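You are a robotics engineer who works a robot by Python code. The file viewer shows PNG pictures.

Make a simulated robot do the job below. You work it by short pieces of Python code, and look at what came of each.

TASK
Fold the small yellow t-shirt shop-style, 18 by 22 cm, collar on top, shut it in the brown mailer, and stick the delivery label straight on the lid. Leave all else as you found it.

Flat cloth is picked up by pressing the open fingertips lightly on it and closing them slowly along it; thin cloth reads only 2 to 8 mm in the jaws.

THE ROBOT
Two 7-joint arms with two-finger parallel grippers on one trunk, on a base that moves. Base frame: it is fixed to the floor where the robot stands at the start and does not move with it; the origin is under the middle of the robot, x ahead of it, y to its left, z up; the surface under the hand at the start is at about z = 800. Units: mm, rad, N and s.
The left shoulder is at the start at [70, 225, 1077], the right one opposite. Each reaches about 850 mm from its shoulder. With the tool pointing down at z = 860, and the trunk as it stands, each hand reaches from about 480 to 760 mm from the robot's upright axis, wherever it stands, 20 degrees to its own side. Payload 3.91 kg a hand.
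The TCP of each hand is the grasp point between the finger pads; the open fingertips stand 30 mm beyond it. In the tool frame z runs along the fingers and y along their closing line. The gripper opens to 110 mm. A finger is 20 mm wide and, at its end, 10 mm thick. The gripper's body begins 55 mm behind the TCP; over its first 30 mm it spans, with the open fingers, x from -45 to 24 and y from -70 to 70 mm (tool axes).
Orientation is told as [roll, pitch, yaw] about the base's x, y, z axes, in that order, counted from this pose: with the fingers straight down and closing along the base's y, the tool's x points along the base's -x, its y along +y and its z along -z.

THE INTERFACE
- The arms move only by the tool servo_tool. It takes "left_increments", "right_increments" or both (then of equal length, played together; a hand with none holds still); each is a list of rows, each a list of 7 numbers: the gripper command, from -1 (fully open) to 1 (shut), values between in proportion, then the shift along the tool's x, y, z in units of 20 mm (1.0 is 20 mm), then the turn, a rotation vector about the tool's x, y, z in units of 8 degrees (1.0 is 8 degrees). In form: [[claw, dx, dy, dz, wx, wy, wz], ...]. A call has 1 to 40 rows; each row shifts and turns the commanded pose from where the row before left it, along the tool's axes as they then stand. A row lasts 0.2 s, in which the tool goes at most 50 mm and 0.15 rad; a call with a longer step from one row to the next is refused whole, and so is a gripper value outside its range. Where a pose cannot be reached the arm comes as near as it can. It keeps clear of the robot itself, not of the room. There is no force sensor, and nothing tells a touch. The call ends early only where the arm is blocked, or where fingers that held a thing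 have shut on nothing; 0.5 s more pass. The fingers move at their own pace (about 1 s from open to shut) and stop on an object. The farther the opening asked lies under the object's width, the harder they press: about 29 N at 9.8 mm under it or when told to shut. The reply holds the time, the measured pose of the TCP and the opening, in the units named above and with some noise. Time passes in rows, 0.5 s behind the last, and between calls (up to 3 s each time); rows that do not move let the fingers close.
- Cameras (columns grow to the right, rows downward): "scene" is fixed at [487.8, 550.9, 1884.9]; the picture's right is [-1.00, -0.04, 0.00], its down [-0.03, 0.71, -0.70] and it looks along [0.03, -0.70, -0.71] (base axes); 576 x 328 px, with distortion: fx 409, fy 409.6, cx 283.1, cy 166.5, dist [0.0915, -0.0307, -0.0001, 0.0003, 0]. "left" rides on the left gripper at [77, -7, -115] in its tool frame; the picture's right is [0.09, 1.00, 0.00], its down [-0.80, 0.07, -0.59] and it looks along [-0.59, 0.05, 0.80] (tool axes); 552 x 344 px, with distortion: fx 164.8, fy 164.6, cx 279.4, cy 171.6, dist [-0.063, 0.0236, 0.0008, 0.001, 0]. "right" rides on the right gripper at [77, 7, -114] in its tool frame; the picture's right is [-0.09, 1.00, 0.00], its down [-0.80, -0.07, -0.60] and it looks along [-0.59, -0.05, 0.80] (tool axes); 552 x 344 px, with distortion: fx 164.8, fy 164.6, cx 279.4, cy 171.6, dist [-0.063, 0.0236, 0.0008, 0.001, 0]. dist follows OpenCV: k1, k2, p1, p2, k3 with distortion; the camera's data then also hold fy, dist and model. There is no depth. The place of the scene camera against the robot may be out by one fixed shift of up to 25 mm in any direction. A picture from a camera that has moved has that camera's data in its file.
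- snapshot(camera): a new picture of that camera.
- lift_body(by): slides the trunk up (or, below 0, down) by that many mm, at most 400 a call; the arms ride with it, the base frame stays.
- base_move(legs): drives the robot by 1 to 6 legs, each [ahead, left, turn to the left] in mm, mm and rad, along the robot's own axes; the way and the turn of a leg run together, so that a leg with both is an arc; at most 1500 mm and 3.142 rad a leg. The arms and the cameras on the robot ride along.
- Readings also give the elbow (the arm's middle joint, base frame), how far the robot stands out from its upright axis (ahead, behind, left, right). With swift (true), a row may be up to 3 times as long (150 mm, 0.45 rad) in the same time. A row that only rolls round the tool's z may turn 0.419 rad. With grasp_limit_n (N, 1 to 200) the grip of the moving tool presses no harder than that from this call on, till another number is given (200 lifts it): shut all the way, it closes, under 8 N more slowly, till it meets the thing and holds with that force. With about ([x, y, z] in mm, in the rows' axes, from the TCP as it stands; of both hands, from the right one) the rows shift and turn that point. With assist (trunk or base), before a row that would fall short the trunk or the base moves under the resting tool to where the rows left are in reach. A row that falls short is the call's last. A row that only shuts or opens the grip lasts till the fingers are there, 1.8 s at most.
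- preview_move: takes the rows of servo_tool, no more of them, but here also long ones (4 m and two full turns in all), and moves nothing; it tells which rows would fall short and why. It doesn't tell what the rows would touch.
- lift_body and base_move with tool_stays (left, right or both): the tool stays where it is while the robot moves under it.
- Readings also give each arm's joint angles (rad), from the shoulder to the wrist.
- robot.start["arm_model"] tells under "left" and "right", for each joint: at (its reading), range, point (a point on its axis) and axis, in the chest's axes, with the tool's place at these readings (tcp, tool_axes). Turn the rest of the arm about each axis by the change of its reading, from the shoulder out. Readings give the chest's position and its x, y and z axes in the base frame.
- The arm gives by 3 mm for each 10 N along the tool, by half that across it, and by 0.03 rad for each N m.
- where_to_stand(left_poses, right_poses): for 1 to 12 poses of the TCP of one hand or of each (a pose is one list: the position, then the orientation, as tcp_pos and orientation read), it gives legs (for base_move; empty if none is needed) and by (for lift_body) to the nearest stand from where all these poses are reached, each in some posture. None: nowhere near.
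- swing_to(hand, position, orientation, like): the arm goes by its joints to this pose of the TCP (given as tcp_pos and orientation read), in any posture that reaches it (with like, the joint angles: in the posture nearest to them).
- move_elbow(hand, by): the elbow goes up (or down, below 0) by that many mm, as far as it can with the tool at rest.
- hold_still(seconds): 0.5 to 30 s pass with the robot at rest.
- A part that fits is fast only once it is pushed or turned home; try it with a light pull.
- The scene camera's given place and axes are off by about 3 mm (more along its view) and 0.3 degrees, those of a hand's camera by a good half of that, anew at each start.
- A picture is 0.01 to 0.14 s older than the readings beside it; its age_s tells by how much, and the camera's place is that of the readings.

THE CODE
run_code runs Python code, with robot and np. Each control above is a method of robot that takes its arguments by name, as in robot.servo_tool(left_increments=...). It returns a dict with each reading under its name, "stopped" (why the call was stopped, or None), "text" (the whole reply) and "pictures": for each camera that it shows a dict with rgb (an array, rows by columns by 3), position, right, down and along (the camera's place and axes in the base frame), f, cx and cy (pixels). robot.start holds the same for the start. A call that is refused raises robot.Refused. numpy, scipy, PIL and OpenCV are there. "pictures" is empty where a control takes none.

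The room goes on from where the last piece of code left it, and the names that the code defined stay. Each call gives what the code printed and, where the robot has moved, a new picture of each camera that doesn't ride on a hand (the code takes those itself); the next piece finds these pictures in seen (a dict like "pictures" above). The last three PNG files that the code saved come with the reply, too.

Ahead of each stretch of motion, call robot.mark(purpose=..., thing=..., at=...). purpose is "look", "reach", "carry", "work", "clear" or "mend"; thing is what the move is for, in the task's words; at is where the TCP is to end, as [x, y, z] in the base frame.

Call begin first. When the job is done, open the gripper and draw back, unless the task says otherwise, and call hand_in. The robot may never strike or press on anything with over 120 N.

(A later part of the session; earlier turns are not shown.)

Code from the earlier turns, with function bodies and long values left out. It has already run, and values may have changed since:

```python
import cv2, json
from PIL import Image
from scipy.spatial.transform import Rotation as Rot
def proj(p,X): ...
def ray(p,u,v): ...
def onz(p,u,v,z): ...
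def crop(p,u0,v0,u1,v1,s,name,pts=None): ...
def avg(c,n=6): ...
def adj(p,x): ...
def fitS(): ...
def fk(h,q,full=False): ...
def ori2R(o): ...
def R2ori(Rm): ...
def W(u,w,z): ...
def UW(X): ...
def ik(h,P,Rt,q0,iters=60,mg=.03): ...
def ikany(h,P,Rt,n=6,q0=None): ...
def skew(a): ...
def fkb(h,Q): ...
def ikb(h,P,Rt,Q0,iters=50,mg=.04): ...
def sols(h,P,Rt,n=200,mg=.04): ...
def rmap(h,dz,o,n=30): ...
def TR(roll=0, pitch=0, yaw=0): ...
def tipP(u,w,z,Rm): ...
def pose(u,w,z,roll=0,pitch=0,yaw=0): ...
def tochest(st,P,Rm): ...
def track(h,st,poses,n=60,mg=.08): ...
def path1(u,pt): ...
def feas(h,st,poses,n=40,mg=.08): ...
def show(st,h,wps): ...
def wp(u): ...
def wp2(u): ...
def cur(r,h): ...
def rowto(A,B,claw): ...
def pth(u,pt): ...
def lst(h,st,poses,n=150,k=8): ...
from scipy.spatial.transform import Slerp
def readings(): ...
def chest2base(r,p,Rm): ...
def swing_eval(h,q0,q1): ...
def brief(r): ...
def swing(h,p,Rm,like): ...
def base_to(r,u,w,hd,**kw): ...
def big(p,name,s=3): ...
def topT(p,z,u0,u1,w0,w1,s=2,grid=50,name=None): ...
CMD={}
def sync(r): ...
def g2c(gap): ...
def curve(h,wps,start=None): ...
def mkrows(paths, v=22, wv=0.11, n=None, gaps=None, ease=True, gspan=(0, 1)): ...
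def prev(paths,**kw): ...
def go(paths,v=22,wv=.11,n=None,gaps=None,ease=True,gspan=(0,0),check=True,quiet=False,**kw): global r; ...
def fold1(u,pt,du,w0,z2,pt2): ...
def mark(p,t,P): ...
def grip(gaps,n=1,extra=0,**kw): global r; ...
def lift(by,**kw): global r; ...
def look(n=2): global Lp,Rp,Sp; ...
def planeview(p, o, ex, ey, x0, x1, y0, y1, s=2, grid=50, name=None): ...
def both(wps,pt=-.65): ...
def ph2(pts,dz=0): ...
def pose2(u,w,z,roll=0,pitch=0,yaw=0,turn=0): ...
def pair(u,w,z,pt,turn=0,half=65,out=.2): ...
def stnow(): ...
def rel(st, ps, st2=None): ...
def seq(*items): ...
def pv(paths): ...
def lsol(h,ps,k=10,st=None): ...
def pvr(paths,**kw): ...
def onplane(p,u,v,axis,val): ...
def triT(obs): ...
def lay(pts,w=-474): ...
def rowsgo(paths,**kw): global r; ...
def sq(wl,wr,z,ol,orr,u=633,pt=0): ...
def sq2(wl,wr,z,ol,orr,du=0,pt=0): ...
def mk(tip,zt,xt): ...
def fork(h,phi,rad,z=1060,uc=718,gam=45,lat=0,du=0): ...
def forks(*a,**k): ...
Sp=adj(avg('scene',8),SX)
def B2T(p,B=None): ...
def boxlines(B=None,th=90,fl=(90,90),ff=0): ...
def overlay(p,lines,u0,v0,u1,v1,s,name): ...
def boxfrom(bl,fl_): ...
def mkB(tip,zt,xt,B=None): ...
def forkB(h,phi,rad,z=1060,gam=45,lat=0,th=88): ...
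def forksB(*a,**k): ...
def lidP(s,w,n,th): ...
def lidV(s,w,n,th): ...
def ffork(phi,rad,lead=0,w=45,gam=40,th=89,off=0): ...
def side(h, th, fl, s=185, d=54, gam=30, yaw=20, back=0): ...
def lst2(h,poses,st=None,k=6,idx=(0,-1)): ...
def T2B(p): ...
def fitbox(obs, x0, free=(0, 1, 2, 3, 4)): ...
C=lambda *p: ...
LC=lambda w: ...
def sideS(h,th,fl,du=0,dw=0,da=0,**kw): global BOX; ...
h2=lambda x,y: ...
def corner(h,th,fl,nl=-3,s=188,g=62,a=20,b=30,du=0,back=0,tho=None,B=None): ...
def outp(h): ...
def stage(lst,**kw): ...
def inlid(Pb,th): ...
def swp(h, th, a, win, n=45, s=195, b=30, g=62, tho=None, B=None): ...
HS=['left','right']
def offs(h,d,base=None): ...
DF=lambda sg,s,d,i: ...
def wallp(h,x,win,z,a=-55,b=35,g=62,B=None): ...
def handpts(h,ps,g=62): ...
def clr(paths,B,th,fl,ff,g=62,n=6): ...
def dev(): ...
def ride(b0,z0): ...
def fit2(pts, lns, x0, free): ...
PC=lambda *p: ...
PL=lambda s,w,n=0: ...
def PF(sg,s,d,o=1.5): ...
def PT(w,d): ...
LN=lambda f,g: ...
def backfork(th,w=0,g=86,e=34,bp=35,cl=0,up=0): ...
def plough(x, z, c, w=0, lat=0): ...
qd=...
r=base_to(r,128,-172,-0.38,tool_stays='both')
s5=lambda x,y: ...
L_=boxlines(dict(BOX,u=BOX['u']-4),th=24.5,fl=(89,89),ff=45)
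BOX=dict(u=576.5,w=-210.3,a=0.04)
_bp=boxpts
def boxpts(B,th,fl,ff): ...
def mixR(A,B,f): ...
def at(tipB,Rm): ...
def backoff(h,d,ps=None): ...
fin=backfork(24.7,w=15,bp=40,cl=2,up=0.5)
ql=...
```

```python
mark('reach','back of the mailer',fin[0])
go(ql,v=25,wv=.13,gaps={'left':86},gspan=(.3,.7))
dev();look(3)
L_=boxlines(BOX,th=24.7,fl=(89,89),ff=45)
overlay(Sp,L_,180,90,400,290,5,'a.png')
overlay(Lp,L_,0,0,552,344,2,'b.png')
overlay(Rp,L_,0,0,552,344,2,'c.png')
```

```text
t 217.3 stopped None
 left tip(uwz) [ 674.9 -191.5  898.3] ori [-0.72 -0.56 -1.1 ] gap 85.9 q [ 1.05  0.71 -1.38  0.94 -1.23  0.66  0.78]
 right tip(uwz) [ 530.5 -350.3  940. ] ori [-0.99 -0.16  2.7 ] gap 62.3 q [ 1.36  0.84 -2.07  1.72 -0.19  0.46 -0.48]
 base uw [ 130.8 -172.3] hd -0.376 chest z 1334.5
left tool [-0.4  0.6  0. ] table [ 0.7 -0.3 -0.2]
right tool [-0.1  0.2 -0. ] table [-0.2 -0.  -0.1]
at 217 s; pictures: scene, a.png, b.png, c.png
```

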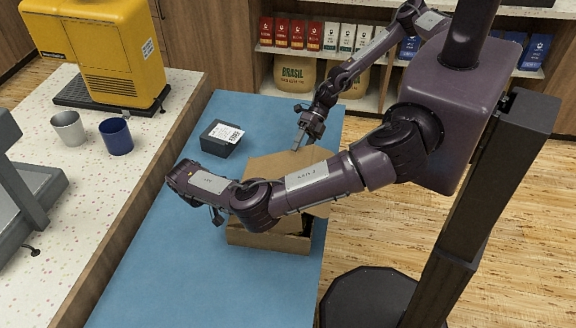

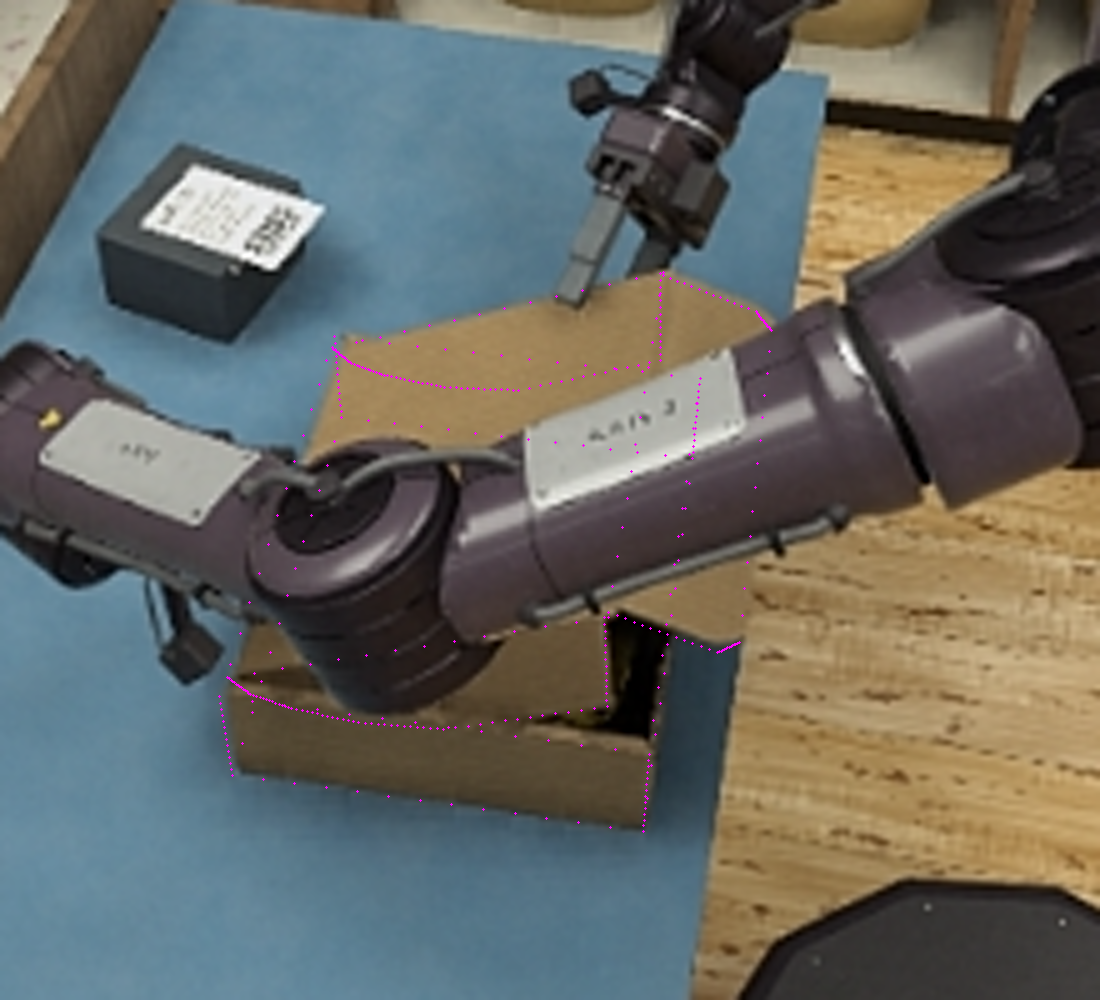

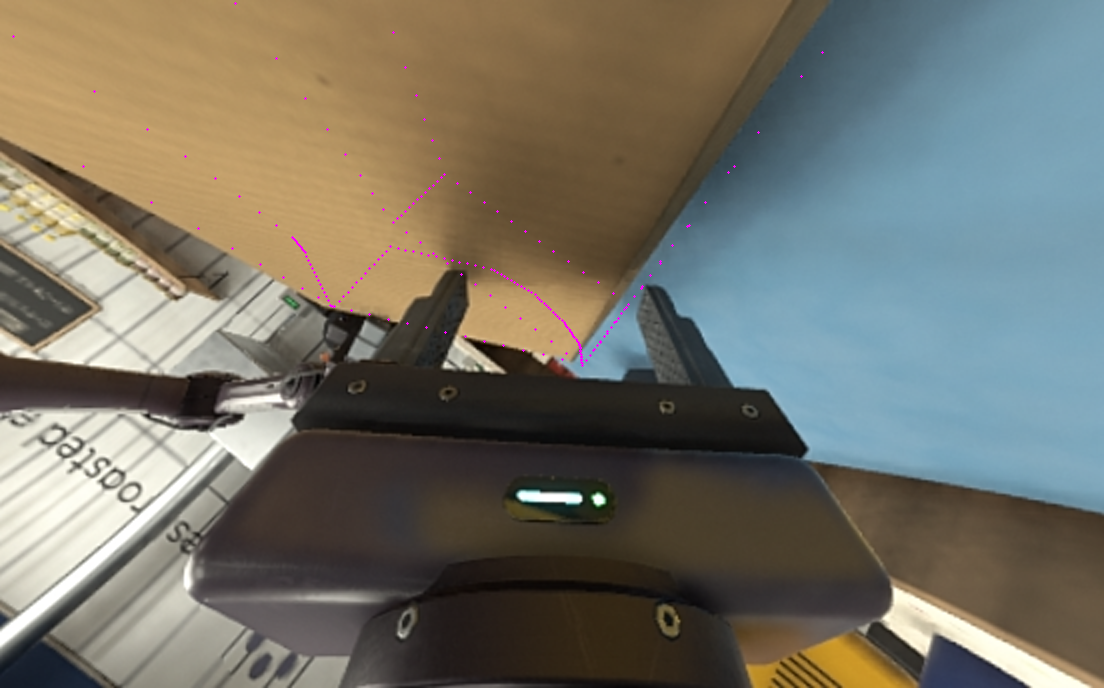

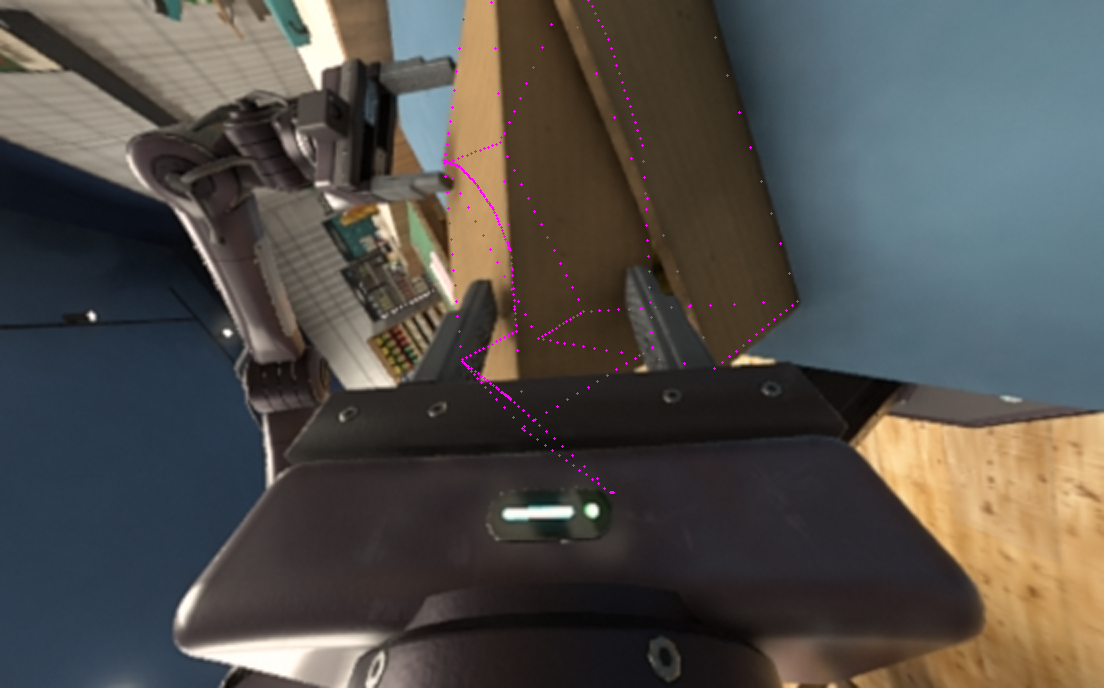

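```python
crop(Lp,270,0,430,200,5,'b.png')
im=Lp['rgb'].astype(float)
for v in (5,30,60,90,120,150):
    row=im[v];bl=(row[:,2]-row[:,0]);us=[u for u in range(280,450) if bl[u]>0 and bl[u-1]<=0]
    u=us[0];uu=u-1+(0-bl[u-1])/(bl[u]-bl[u-1])
    print(v,round(uu,1),T2B(UW(onz(Lp,uu,v,800))).round(1), row[int(uu)-25:int(uu)+2,0].round(0)[::2])
P,Rm=cur(r,'left');g=r['left_finger_gap']
for sy in (1,-1): print([T2B(UW(P+Rm@[x,sy*(g/2+t),30])).round(1) for x in(-10,10) for t in (0,10)])
crop(Rp,170,10,280,120,8,'c.png')
```

```text
5 411.4 [121.6  99.3 800. ] [123. 122. 124. 101.  86.  89.  92.  90.  92.  94.  96.  97.  92.  72.]
30 393.6 [121.5  85.3 800. ] [113. 111. 110. 109. 109.  84.  86.  91.  90.  89.  88.  88.  89.  69.]
60 372.5 [121.2  60.9 800. ] [103. 101. 100.  99.  98.  93.  77.  75.  79.  80.  77.  76.  74.  62.]
90 350.5 [120.   22.8 800. ] [100.  98.  94.  92.  90.  88.  86.  81.  60.  65.  68.  67.  62.  63.]
120 329.4 [118.9 -39.7 800. ] [86. 86. 85. 82. 80. 79. 76. 74. 70. 62. 65. 67. 67. 77.]
150 308.8 [ 117.9 -161.4  800. ] [176. 174. 174. 173. 169. 169. 169. 169. 165. 156. 132. 115. 109. 109.]
[array([138.3,   7.1, 879.7]), array([146.6,   7.1, 874.2]), array([131.2,  22.5, 869.1]), array([139.5,  22.5, 863.5])]
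[array([ 67. ,   7.2, 927.6]), array([ 58.7,   7.2, 933.1]), array([ 59.9,  22.5, 916.9]), array([ 51.6,  22.6, 922.5])]
at 217 s; pictures: b.png, c.png
```

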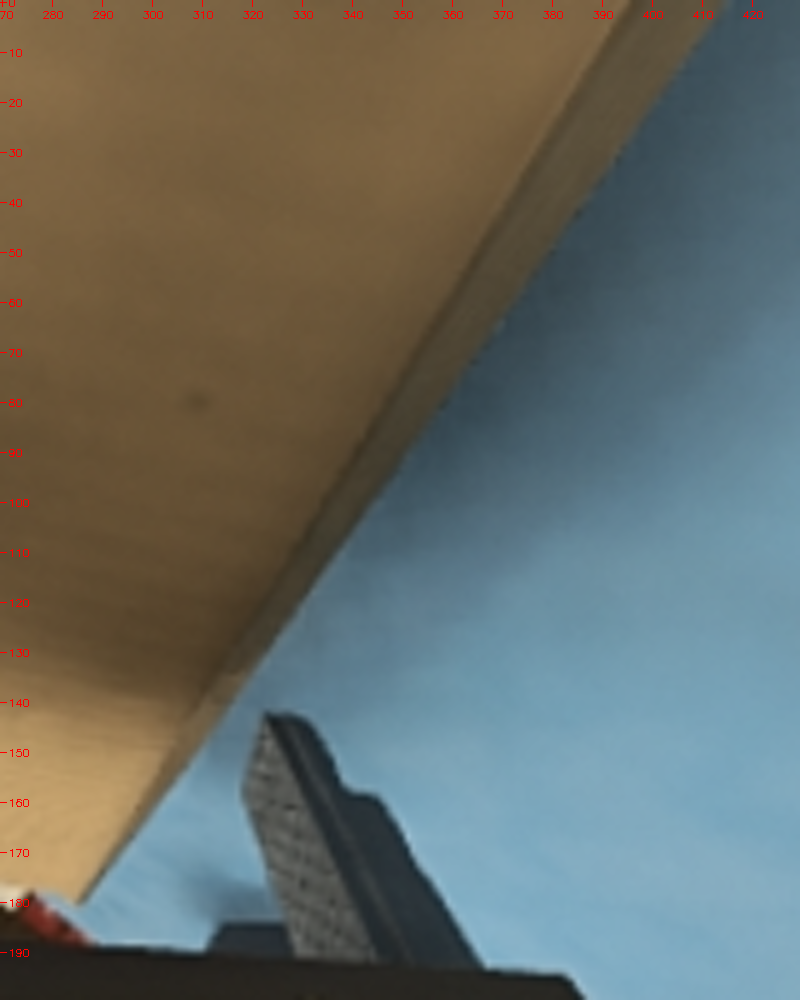

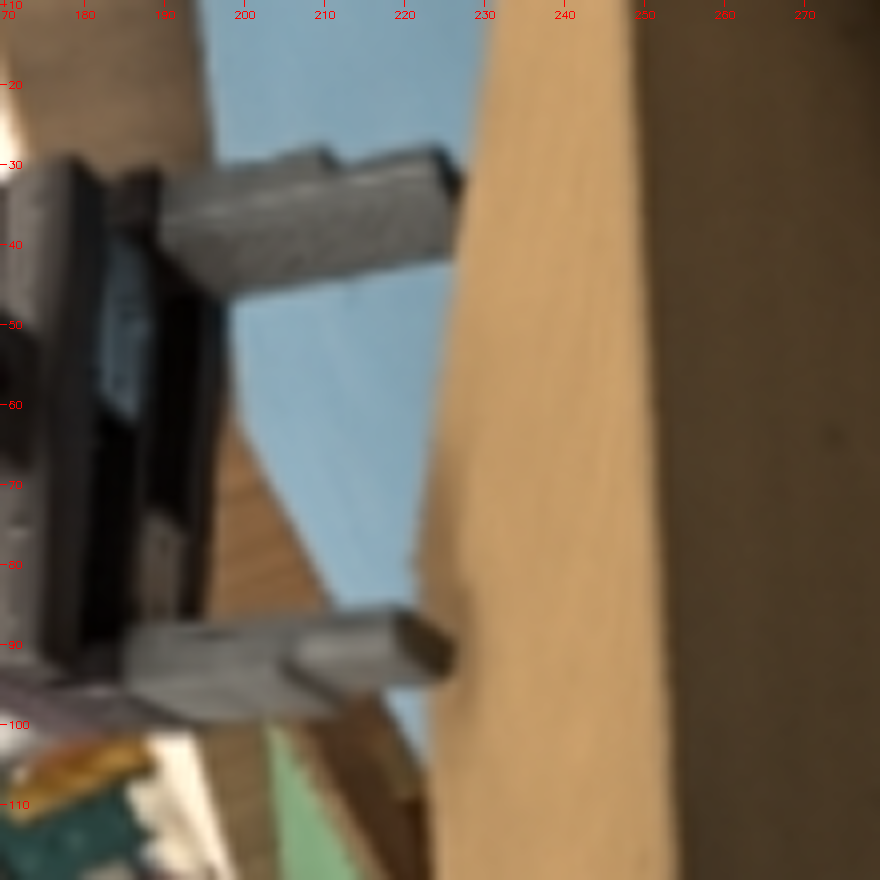

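```python
print([T2B(UW(onz(Lp,u,v,885))).round(1) for u,v in [(395,0),(361,52),(310,137)]])
BOX=dict(u=576.5,w=-210.3,a=0.033)
HX=119.5
def backfork(th,w=15,g=86,e=34,bp=40,cl=0,up=0):
    E=np.radians(e);b=np.radians(bp);t=np.array([-np.sin(E),0,-np.cos(E)]);y=np.array([-np.cos(E),0,np.sin(E)])
    xr=HX+1.5+cl;xf=xr-g*np.cos(E);T=np.radians(th);zf=884+(HX-xf)*np.tan(T)+1.5/np.cos(T)+up
    tip=np.array([xf,w,zf])-g/2*y-10*np.sin(b)*t;ew=np.array([0,-1.,0])
    return mkB(tip,t*np.cos(b)+ew*np.sin(b),t*np.sin(b)-ew*np.cos(b))
bf=backfork(25,cl=1)
print(T2B(UW(bf[0]+30*bf[1][:,2])))
p0=plough(-184,942,0,w=15)
qr={'right':[CMD['right'],backoff('right',42),at([-125,-215,975],mixR(CMD['right'],p0,.45)),at([-205,-125,968],mixR(CMD['right'],p0,.9)),plough(-193,950,0,w=-20),p0],'left':[bf]*6}
clr({'right':qr['right']},BOX,24.7,89,45)
print(pvr(qr,v=26,wv=.13))
qf={'right':[plough(x,z,c,w=15) for x,z,c in [(-175,939,0),(-164,923,0),(-149,908,3),(-130,900,12),(-113,899,24)]]}
print(pvr({'right':qr['right']+qf['right']},v=30,wv=.14))
```

```text
[array([120.3, 135.5, 885. ]), array([119.4, 119.1, 885. ]), array([118.1,  40.8, 885. ])]
[ 89.95  15.   899.02]
right [ 2  2  2  2  2  2  5  8 11 14 20 21 23 25 33 43 27 13 12 15 23 22 21 21 22 21 19 17 15 14 12]
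every row is in reach
every row is in reach
at 217 s; pictures: scene
```

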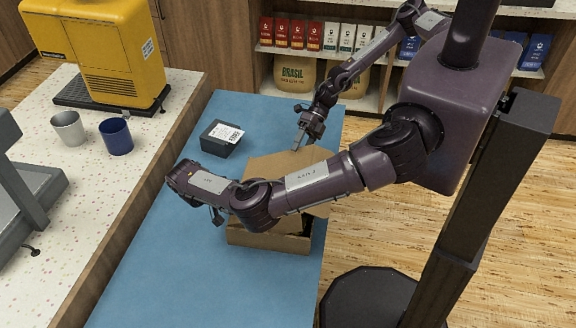

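```python
qr={'right':[CMD['right'],backoff('right',42),at([-138,-222,972],mixR(CMD['right'],p0,.45)),at([-210,-140,965],mixR(CMD['right'],p0,.9)),plough(-196,950,0,w=-25),plough(-186,942,0,w=15)],'left':[bf]*6}
mark('reach','mailer front flap',qr['right'][-1][0])
go(qr,v=24,wv=.13)
dev();look(3)
L_=boxlines(BOX,th=24.7,fl=(89,89),ff=45)
overlay(Sp,L_,180,90,400,290,5,'a.png')
overlay(Lp,L_,0,0,552,344,2,'b.png')
overlay(Rp,L_,0,0,552,344,2,'c.png')
```

```text
t 222.3 stopped None
 left tip(uwz) [ 666.5 -191.2  899.3] ori [-0.72 -0.56 -1.09] gap 85.9 q [ 1.02  0.73 -1.35  1.   -1.22  0.63  0.8 ]
 right tip(uwz) [ 379.6 -203.   942.2] ori [ 0.    0.   -3.11] gap 62.3 q [ 1.64 -0.12 -1.96  2.   -1.18 -0.1   0.1 ]
 base uw [ 130.9 -172.3] hd -0.376 chest z 1336.4
left tool [ 0.5  0.3 -1.2] table [0.5 1.1 0.3]
right tool [-0.6  1.2 -0.2] table [-0.5 -1.2  0.2]
at 222 s; pictures: scene, a.png, b.png, c.png
```

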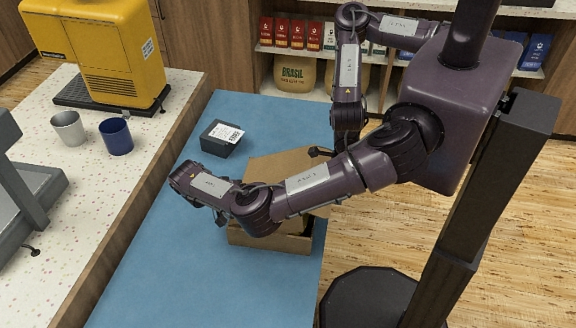

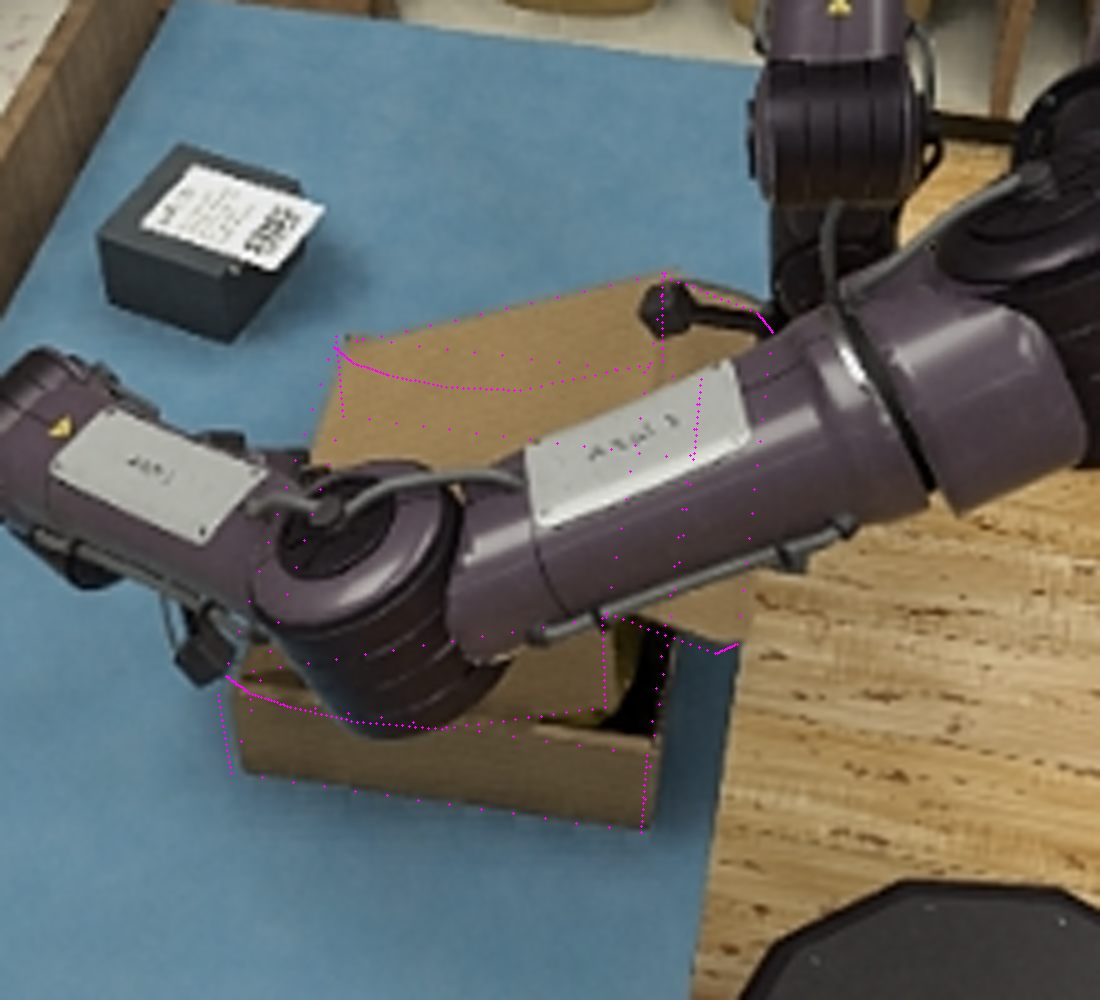

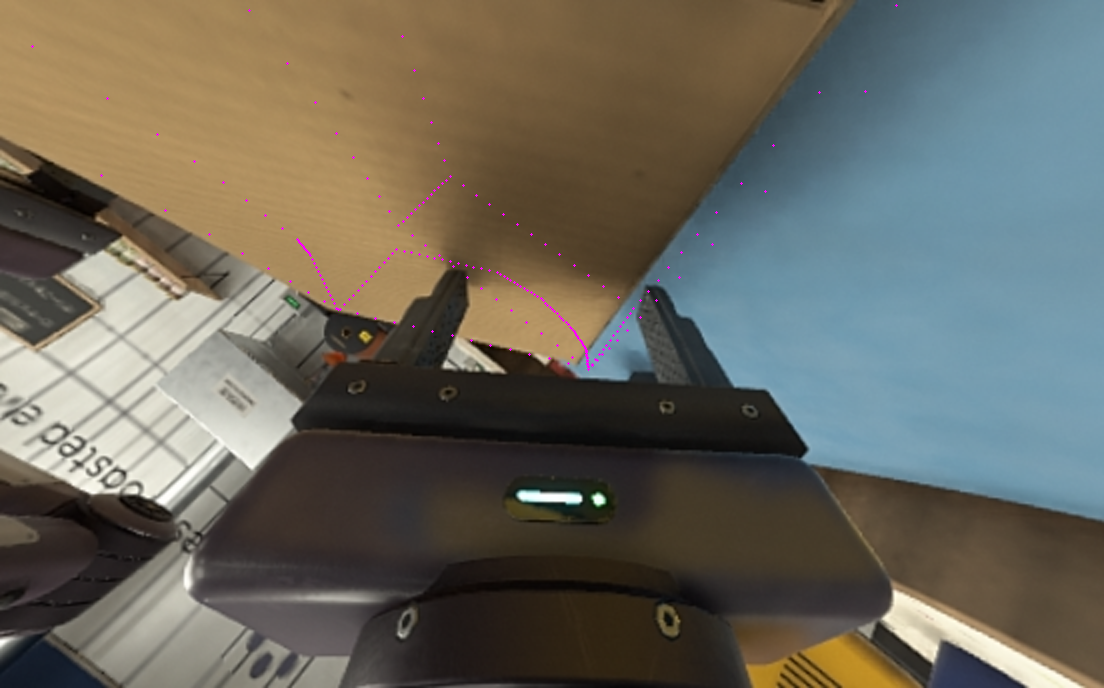

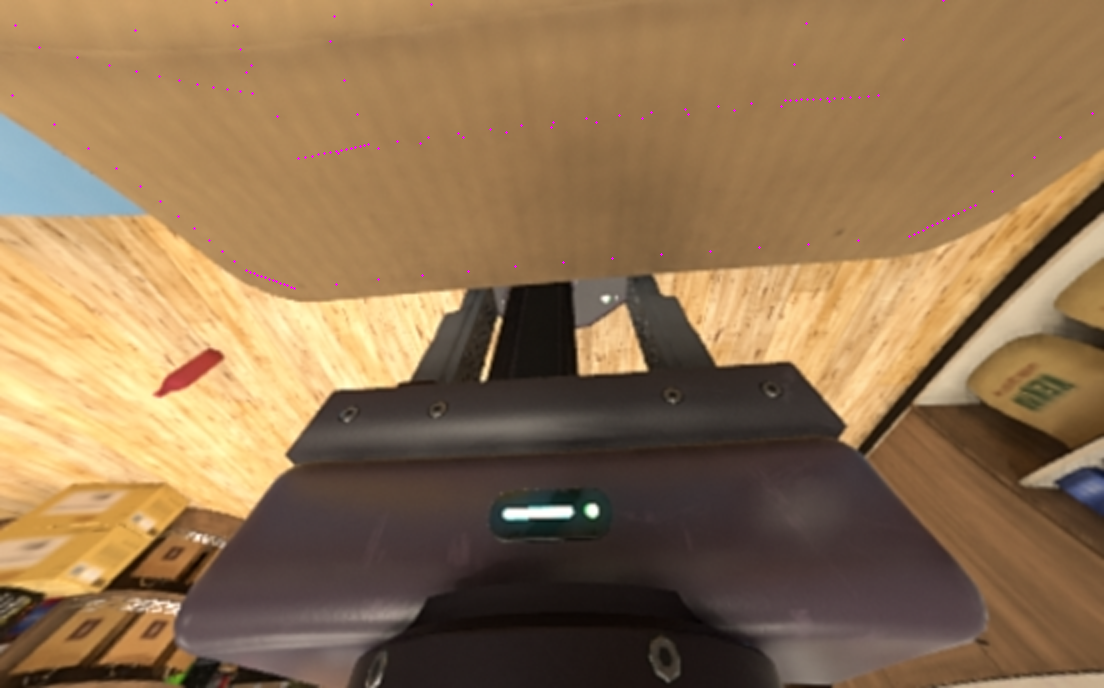

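```python
qf={'right':[plough(x,z,c,w=15) for x,z,c in [(-176,936,0),(-164,921,0),(-149,907,3),(-130,900,12),(-113,899,24)]]}
mark('work','mailer front flap',qf['right'][-1][0])
go(qf,v=10,wv=.08)
dev();look(3)
L_=boxlines(BOX,th=24.7,fl=(89,89),ff=102)
overlay(Sp,L_,180,90,400,290,5,'a.png')
overlay(Lp,L_,0,0,552,344,2,'b.png')
overlay(Rp,L_,0,0,552,344,2,'c.png')
```

```text
t 225.1 stopped None
 left tip(uwz) [ 667.5 -191.2  901.1] ori [-0.73 -0.56 -1.09] gap 85.5 q [ 1.02  0.73 -1.35  0.99 -1.22  0.64  0.8 ]
 right tip(uwz) [ 452.3 -200.5  894.7] ori [ 0.    0.41 -3.11] gap 62.3 q [ 1.52 -0.18 -2.12  1.9  -1.09 -0.64  0.06]
 base uw [ 130.9 -172.3] hd -0.376 chest z 1335.6
left tool [-0.8  0.2 -2.7] table [1.5 1.2 2. ]
right tool [-1.4  1.1 -0.5] table [-1.5 -1.2 -0.1]
at 225 s; pictures: scene, a.png, b.png, c.png
```

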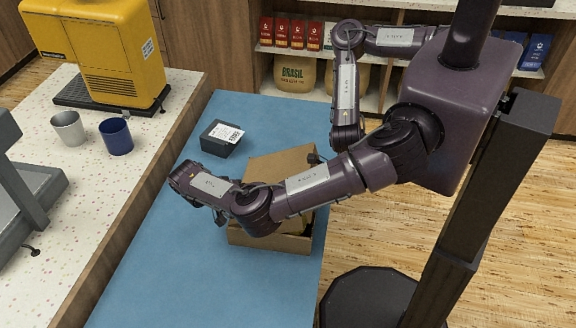

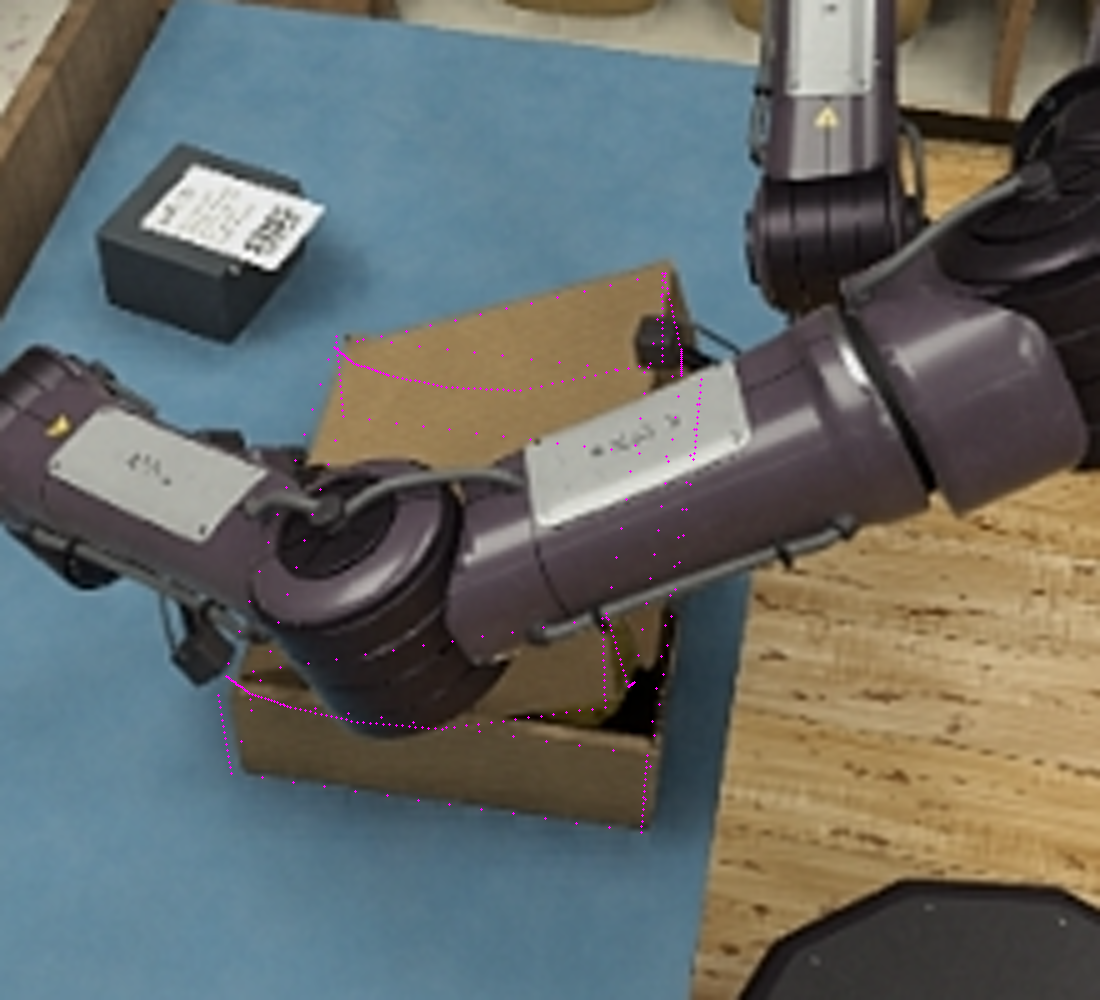

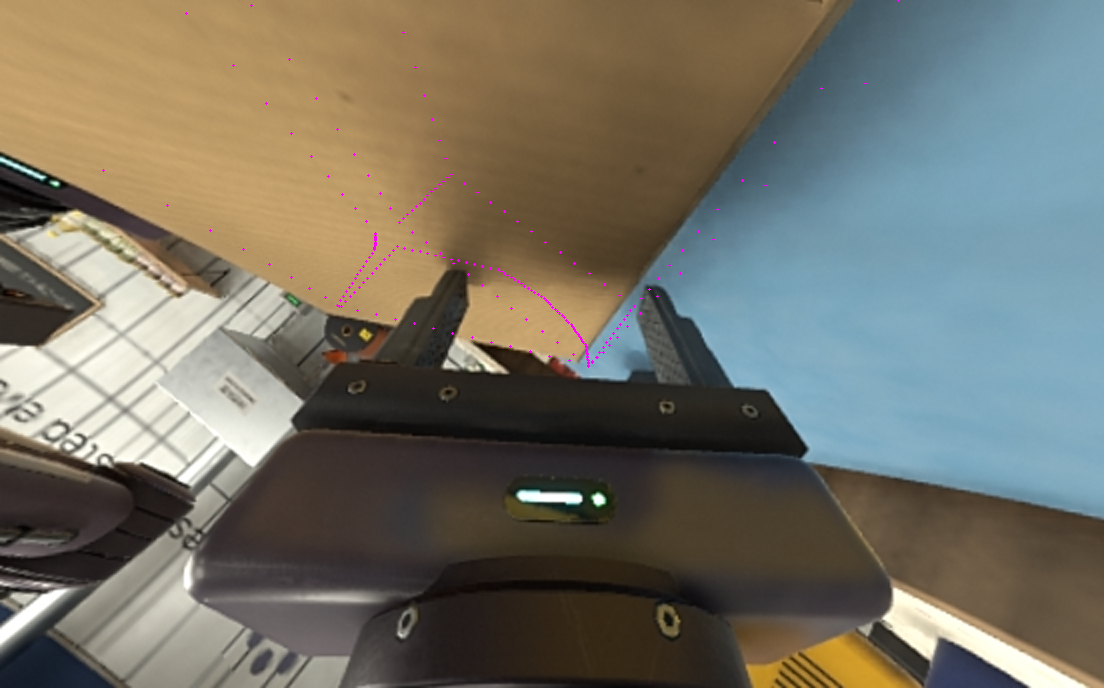

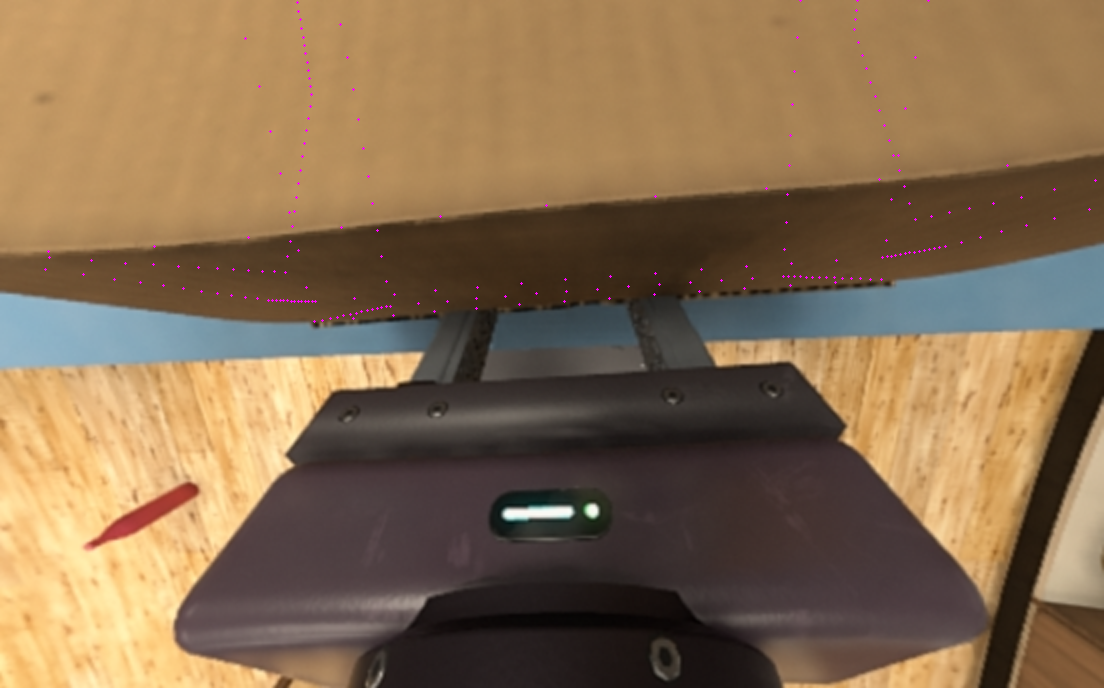

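```python
P,Rm=cur(r,'right')
for u,v in [(230,155.5),(330,149.5)]:
    d=ray(Rp,u,v);o=Rp['position'];nrm=Rm[:,0];t=((P+10*nrm-o)@nrm)/(d@nrm);Xp=o+t*d
    print('edge',T2B(UW(Xp)).round(1),'tool',(Rm.T@(Xp-P)).round(1))
print('corner',T2B(UW(P+Rm@[10,0,30])).round(1))
pen=onz(Rp,71,257,0);print('pen',UW(pen))
S0=robot.start['pictures']
for k in S0: print(k,proj(S0[k],[pen]))
print('now',proj(Sp,[pen]))
Image.fromarray(np.vstack([cv2.resize(S0['scene']['rgb'],None,fx=2,fy=2),cv2.resize(Sp['rgb'],None,fx=2,fy=2)])).save('a.png')
crop(Rp,130,90,470,190,3,'c.png')
```

```text
edge [-125.6   53.8  923.6] tool [ 10.  -39.9   2.9]
edge [-126.6  -27.7  926.2] tool [10.  41.6  0.1]
corner [-114.6   13.9  898.8]
pen [-425.84 1585.01    0.  ]
scene [[-1648.72 -6425.48]]
right [[ 6070.58 -3234.19]]
left [[ 909.95 -182.39]]
now [[-1437.15 -5867.94]]
at 225 s; pictures: a.png, c.png
```

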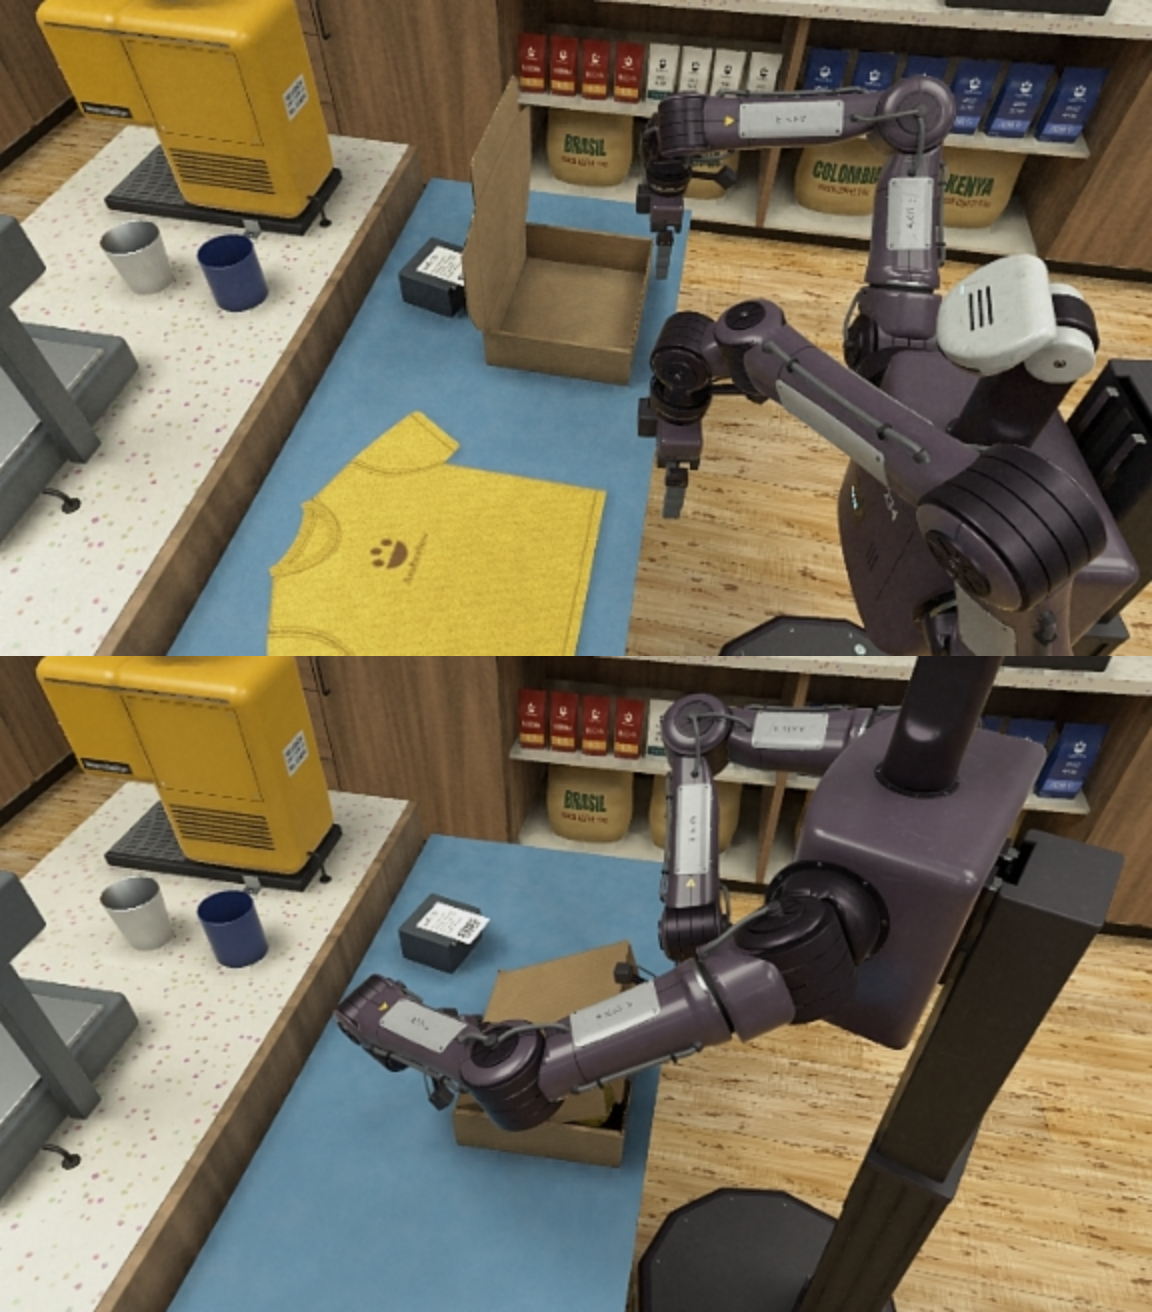

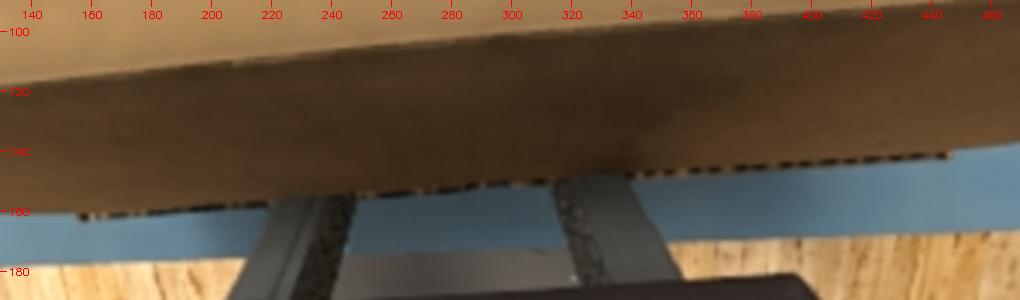

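```python
L0=CMD['left']
ql={'left':[offs('left',[-1,0,-10],L0)]}
mark('work','mailer lid',ql['left'][-1][0])
go(ql,n=5)
dev();look(3)
overlay(Sp,boxlines(dict(BOX,u=BOX['u']-2),th=19,fl=(89,89),ff=106),180,90,400,290,5,'a.png')
big(Rp,'c.png',2)
```

```text
t 226.2 stopped None
 left tip(uwz) [ 667.2 -191.7  899.4] ori [-0.76 -0.57 -1.08] gap 86.6 q [ 1.04  0.7  -1.37  0.92 -1.24  0.69  0.77]
 right tip(uwz) [ 451.6 -200.5  893.5] ori [ 0.    0.41 -3.11] gap 62.3 q [ 1.51 -0.18 -2.13  1.9  -1.09 -0.64  0.06]
 base uw [ 130.9 -172.3] hd -0.376 chest z 1335.7
left tool [-5.4 -3.2 -7.9] table [2.7 1.  9.7]
right tool [-2.6  1.1  0.3] table [-2.2 -1.2 -1.3]
at 226 s; pictures: scene, a.png, c.png
```

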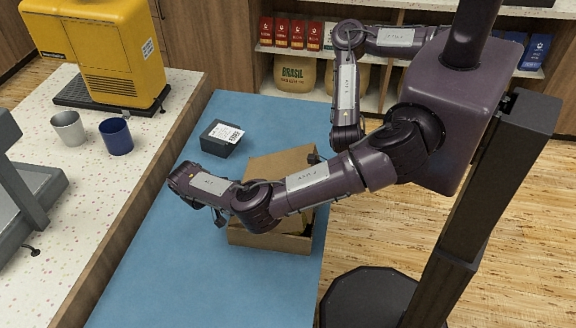

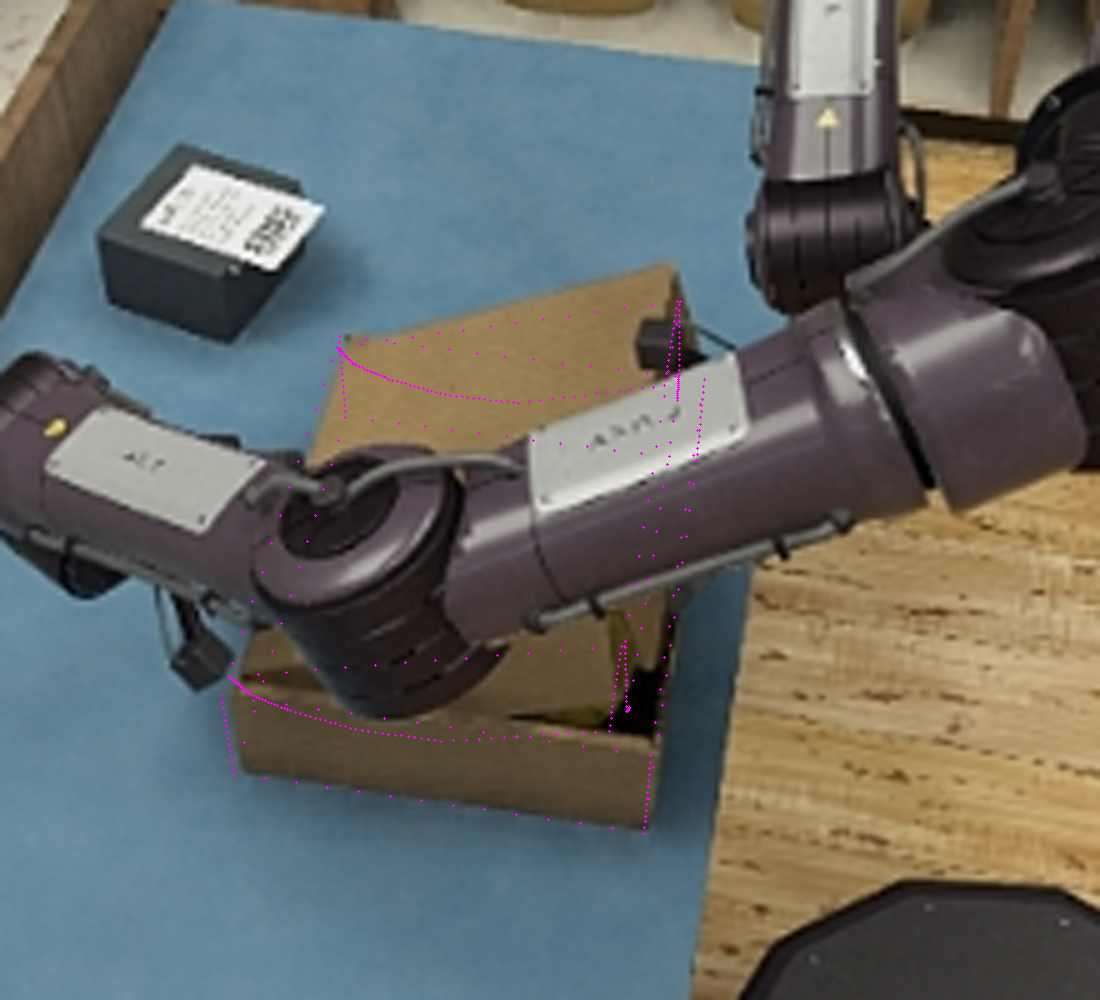

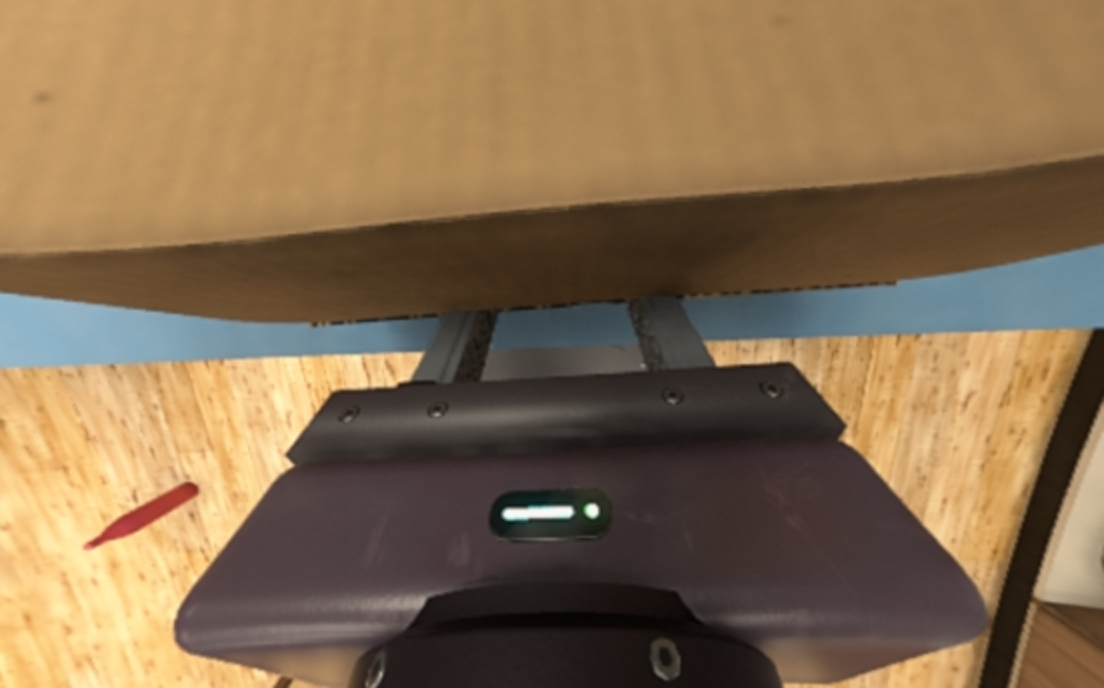

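```python
im=Lp['rgb'].astype(float);xs=[]
for v in (30,60,90,120,150):
    row=im[v];bl=(row[:,2]-row[:,0]);us=[u for u in range(280,450) if bl[u]>0 and bl[u-1]<=0]
    u=us[0];uu=u-1+(0-bl[u-1])/(bl[u]-bl[u-1]);xs.append(T2B(UW(onz(Lp,uu,v,800))).round(1));print(xs[-1],T2B(UW(onz(Lp,uu,v,885))).round(1))
P,Rm=cur(r,'right')
for u,v in [(230,155.5),(330,149)]:
    d=ray(Rp,u,v);o=Rp['position'];nrm=Rm[:,0];t=((P+10*nrm-o)@nrm)/(d@nrm);Xp=o+t*d
    print('edge',T2B(UW(Xp)).round(1),'tool',(Rm.T@(Xp-P)).round(1))
col=Rp['rgb'][90:120,280].astype(float).sum(1);vv=90+np.argmin(np.diff(col))+.5;print(vv)
for z in (985,990,995,1000): print(T2B(UW(onz(Rp,280,vv,z))).round(1))
print('scene crease R',[T2B(onplane(Sp,*s5(672,263),1,B2T([-105,-141,0])[0][1])).round(1)],'FL top',T2B(UW(onz(Sp,*s5(657,741),882))).round(1),'FL bottom',T2B(UW(onz(Sp,*s5(650,828),800))).round(1))
```

```text
[118.4  88.4 800. ] [119.6 133.2 885. ]
[118.3  65.  800. ] [119.6 122.9 885. ]
[117.8  28.3 800. ] [119.3 106.8 885. ]
[117.  -33.6 800. ] [119.   79.6 885. ]
[ 116.9 -156.4  800. ] [118.9  25.7 885. ]
edge [-126.4   53.8  922.5] tool [ 10.  -39.9   2.7]
edge [-127.   -27.8  924.4] tool [10.  41.7  0.7]
102.5
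[-99.9   8.  985. ]
[-100.8    7.9  990. ]
[-101.7    7.8  995. ]
[-102.6    7.8 1000. ]
scene crease R [array([-103.2, -141.1,  998.5])] FL top [-132.9  144.2  882. ] FL bottom [-133.4  150.9  800. ]
at 226 s; pictures: none, as the robot has not moved
```

```python
qf={'right':[plough(-119,898,4,w=15)]}
mark('work','mailer front flap',qf['right'][-1][0])
go(qf,v=10,wv=.06)
def tuckstate():
    P,Rm=cur(r,'left');g=r['left_finger_gap'];f=T2B(UW(P+Rm@[10,-g/2,30]));print('left finger',f.round(1),'theta',np.degrees(np.arctan2(f[2]-885.6,117.5-f[0])).round(1))
    P,Rm=cur(r,'right');print('right corner',T2B(UW(P+Rm@[10,0,30])).round(1))
dev();tuckstate();look(3)
overlay(Sp,boxlines(dict(BOX,u=BOX['u']-5),th=22,fl=(89,89),ff=104),180,90,400,290,5,'a.png')
big(Rp,'c.png',2)
```

```text
t 228.4 stopped None
 left tip(uwz) [ 666.3 -191.8  897.6] ori [-0.76 -0.56 -1.08] gap 86.6 q [ 1.03  0.7  -1.38  0.92 -1.24  0.69  0.77]
 right tip(uwz) [ 444.6 -200.6  896.1] ori [ 0.    0.07 -3.11] gap 62.3 q [ 1.51 -0.12 -2.01  1.74 -1.14 -0.2  -0.13]
 base uw [ 130.8 -172.3] hd -0.376 chest z 1335.6
left tool [-4.3 -2.8 -6.4] table [1.9 0.9 7.9]
right tool [-2.6  1.   1.1] table [-2.5 -1.  -1.2]
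left finger [ 51.4  23.5 917.3] theta 25.6
right corner [-121.5   14.1  896.8]
at 228 s; pictures: scene, a.png, c.png
```

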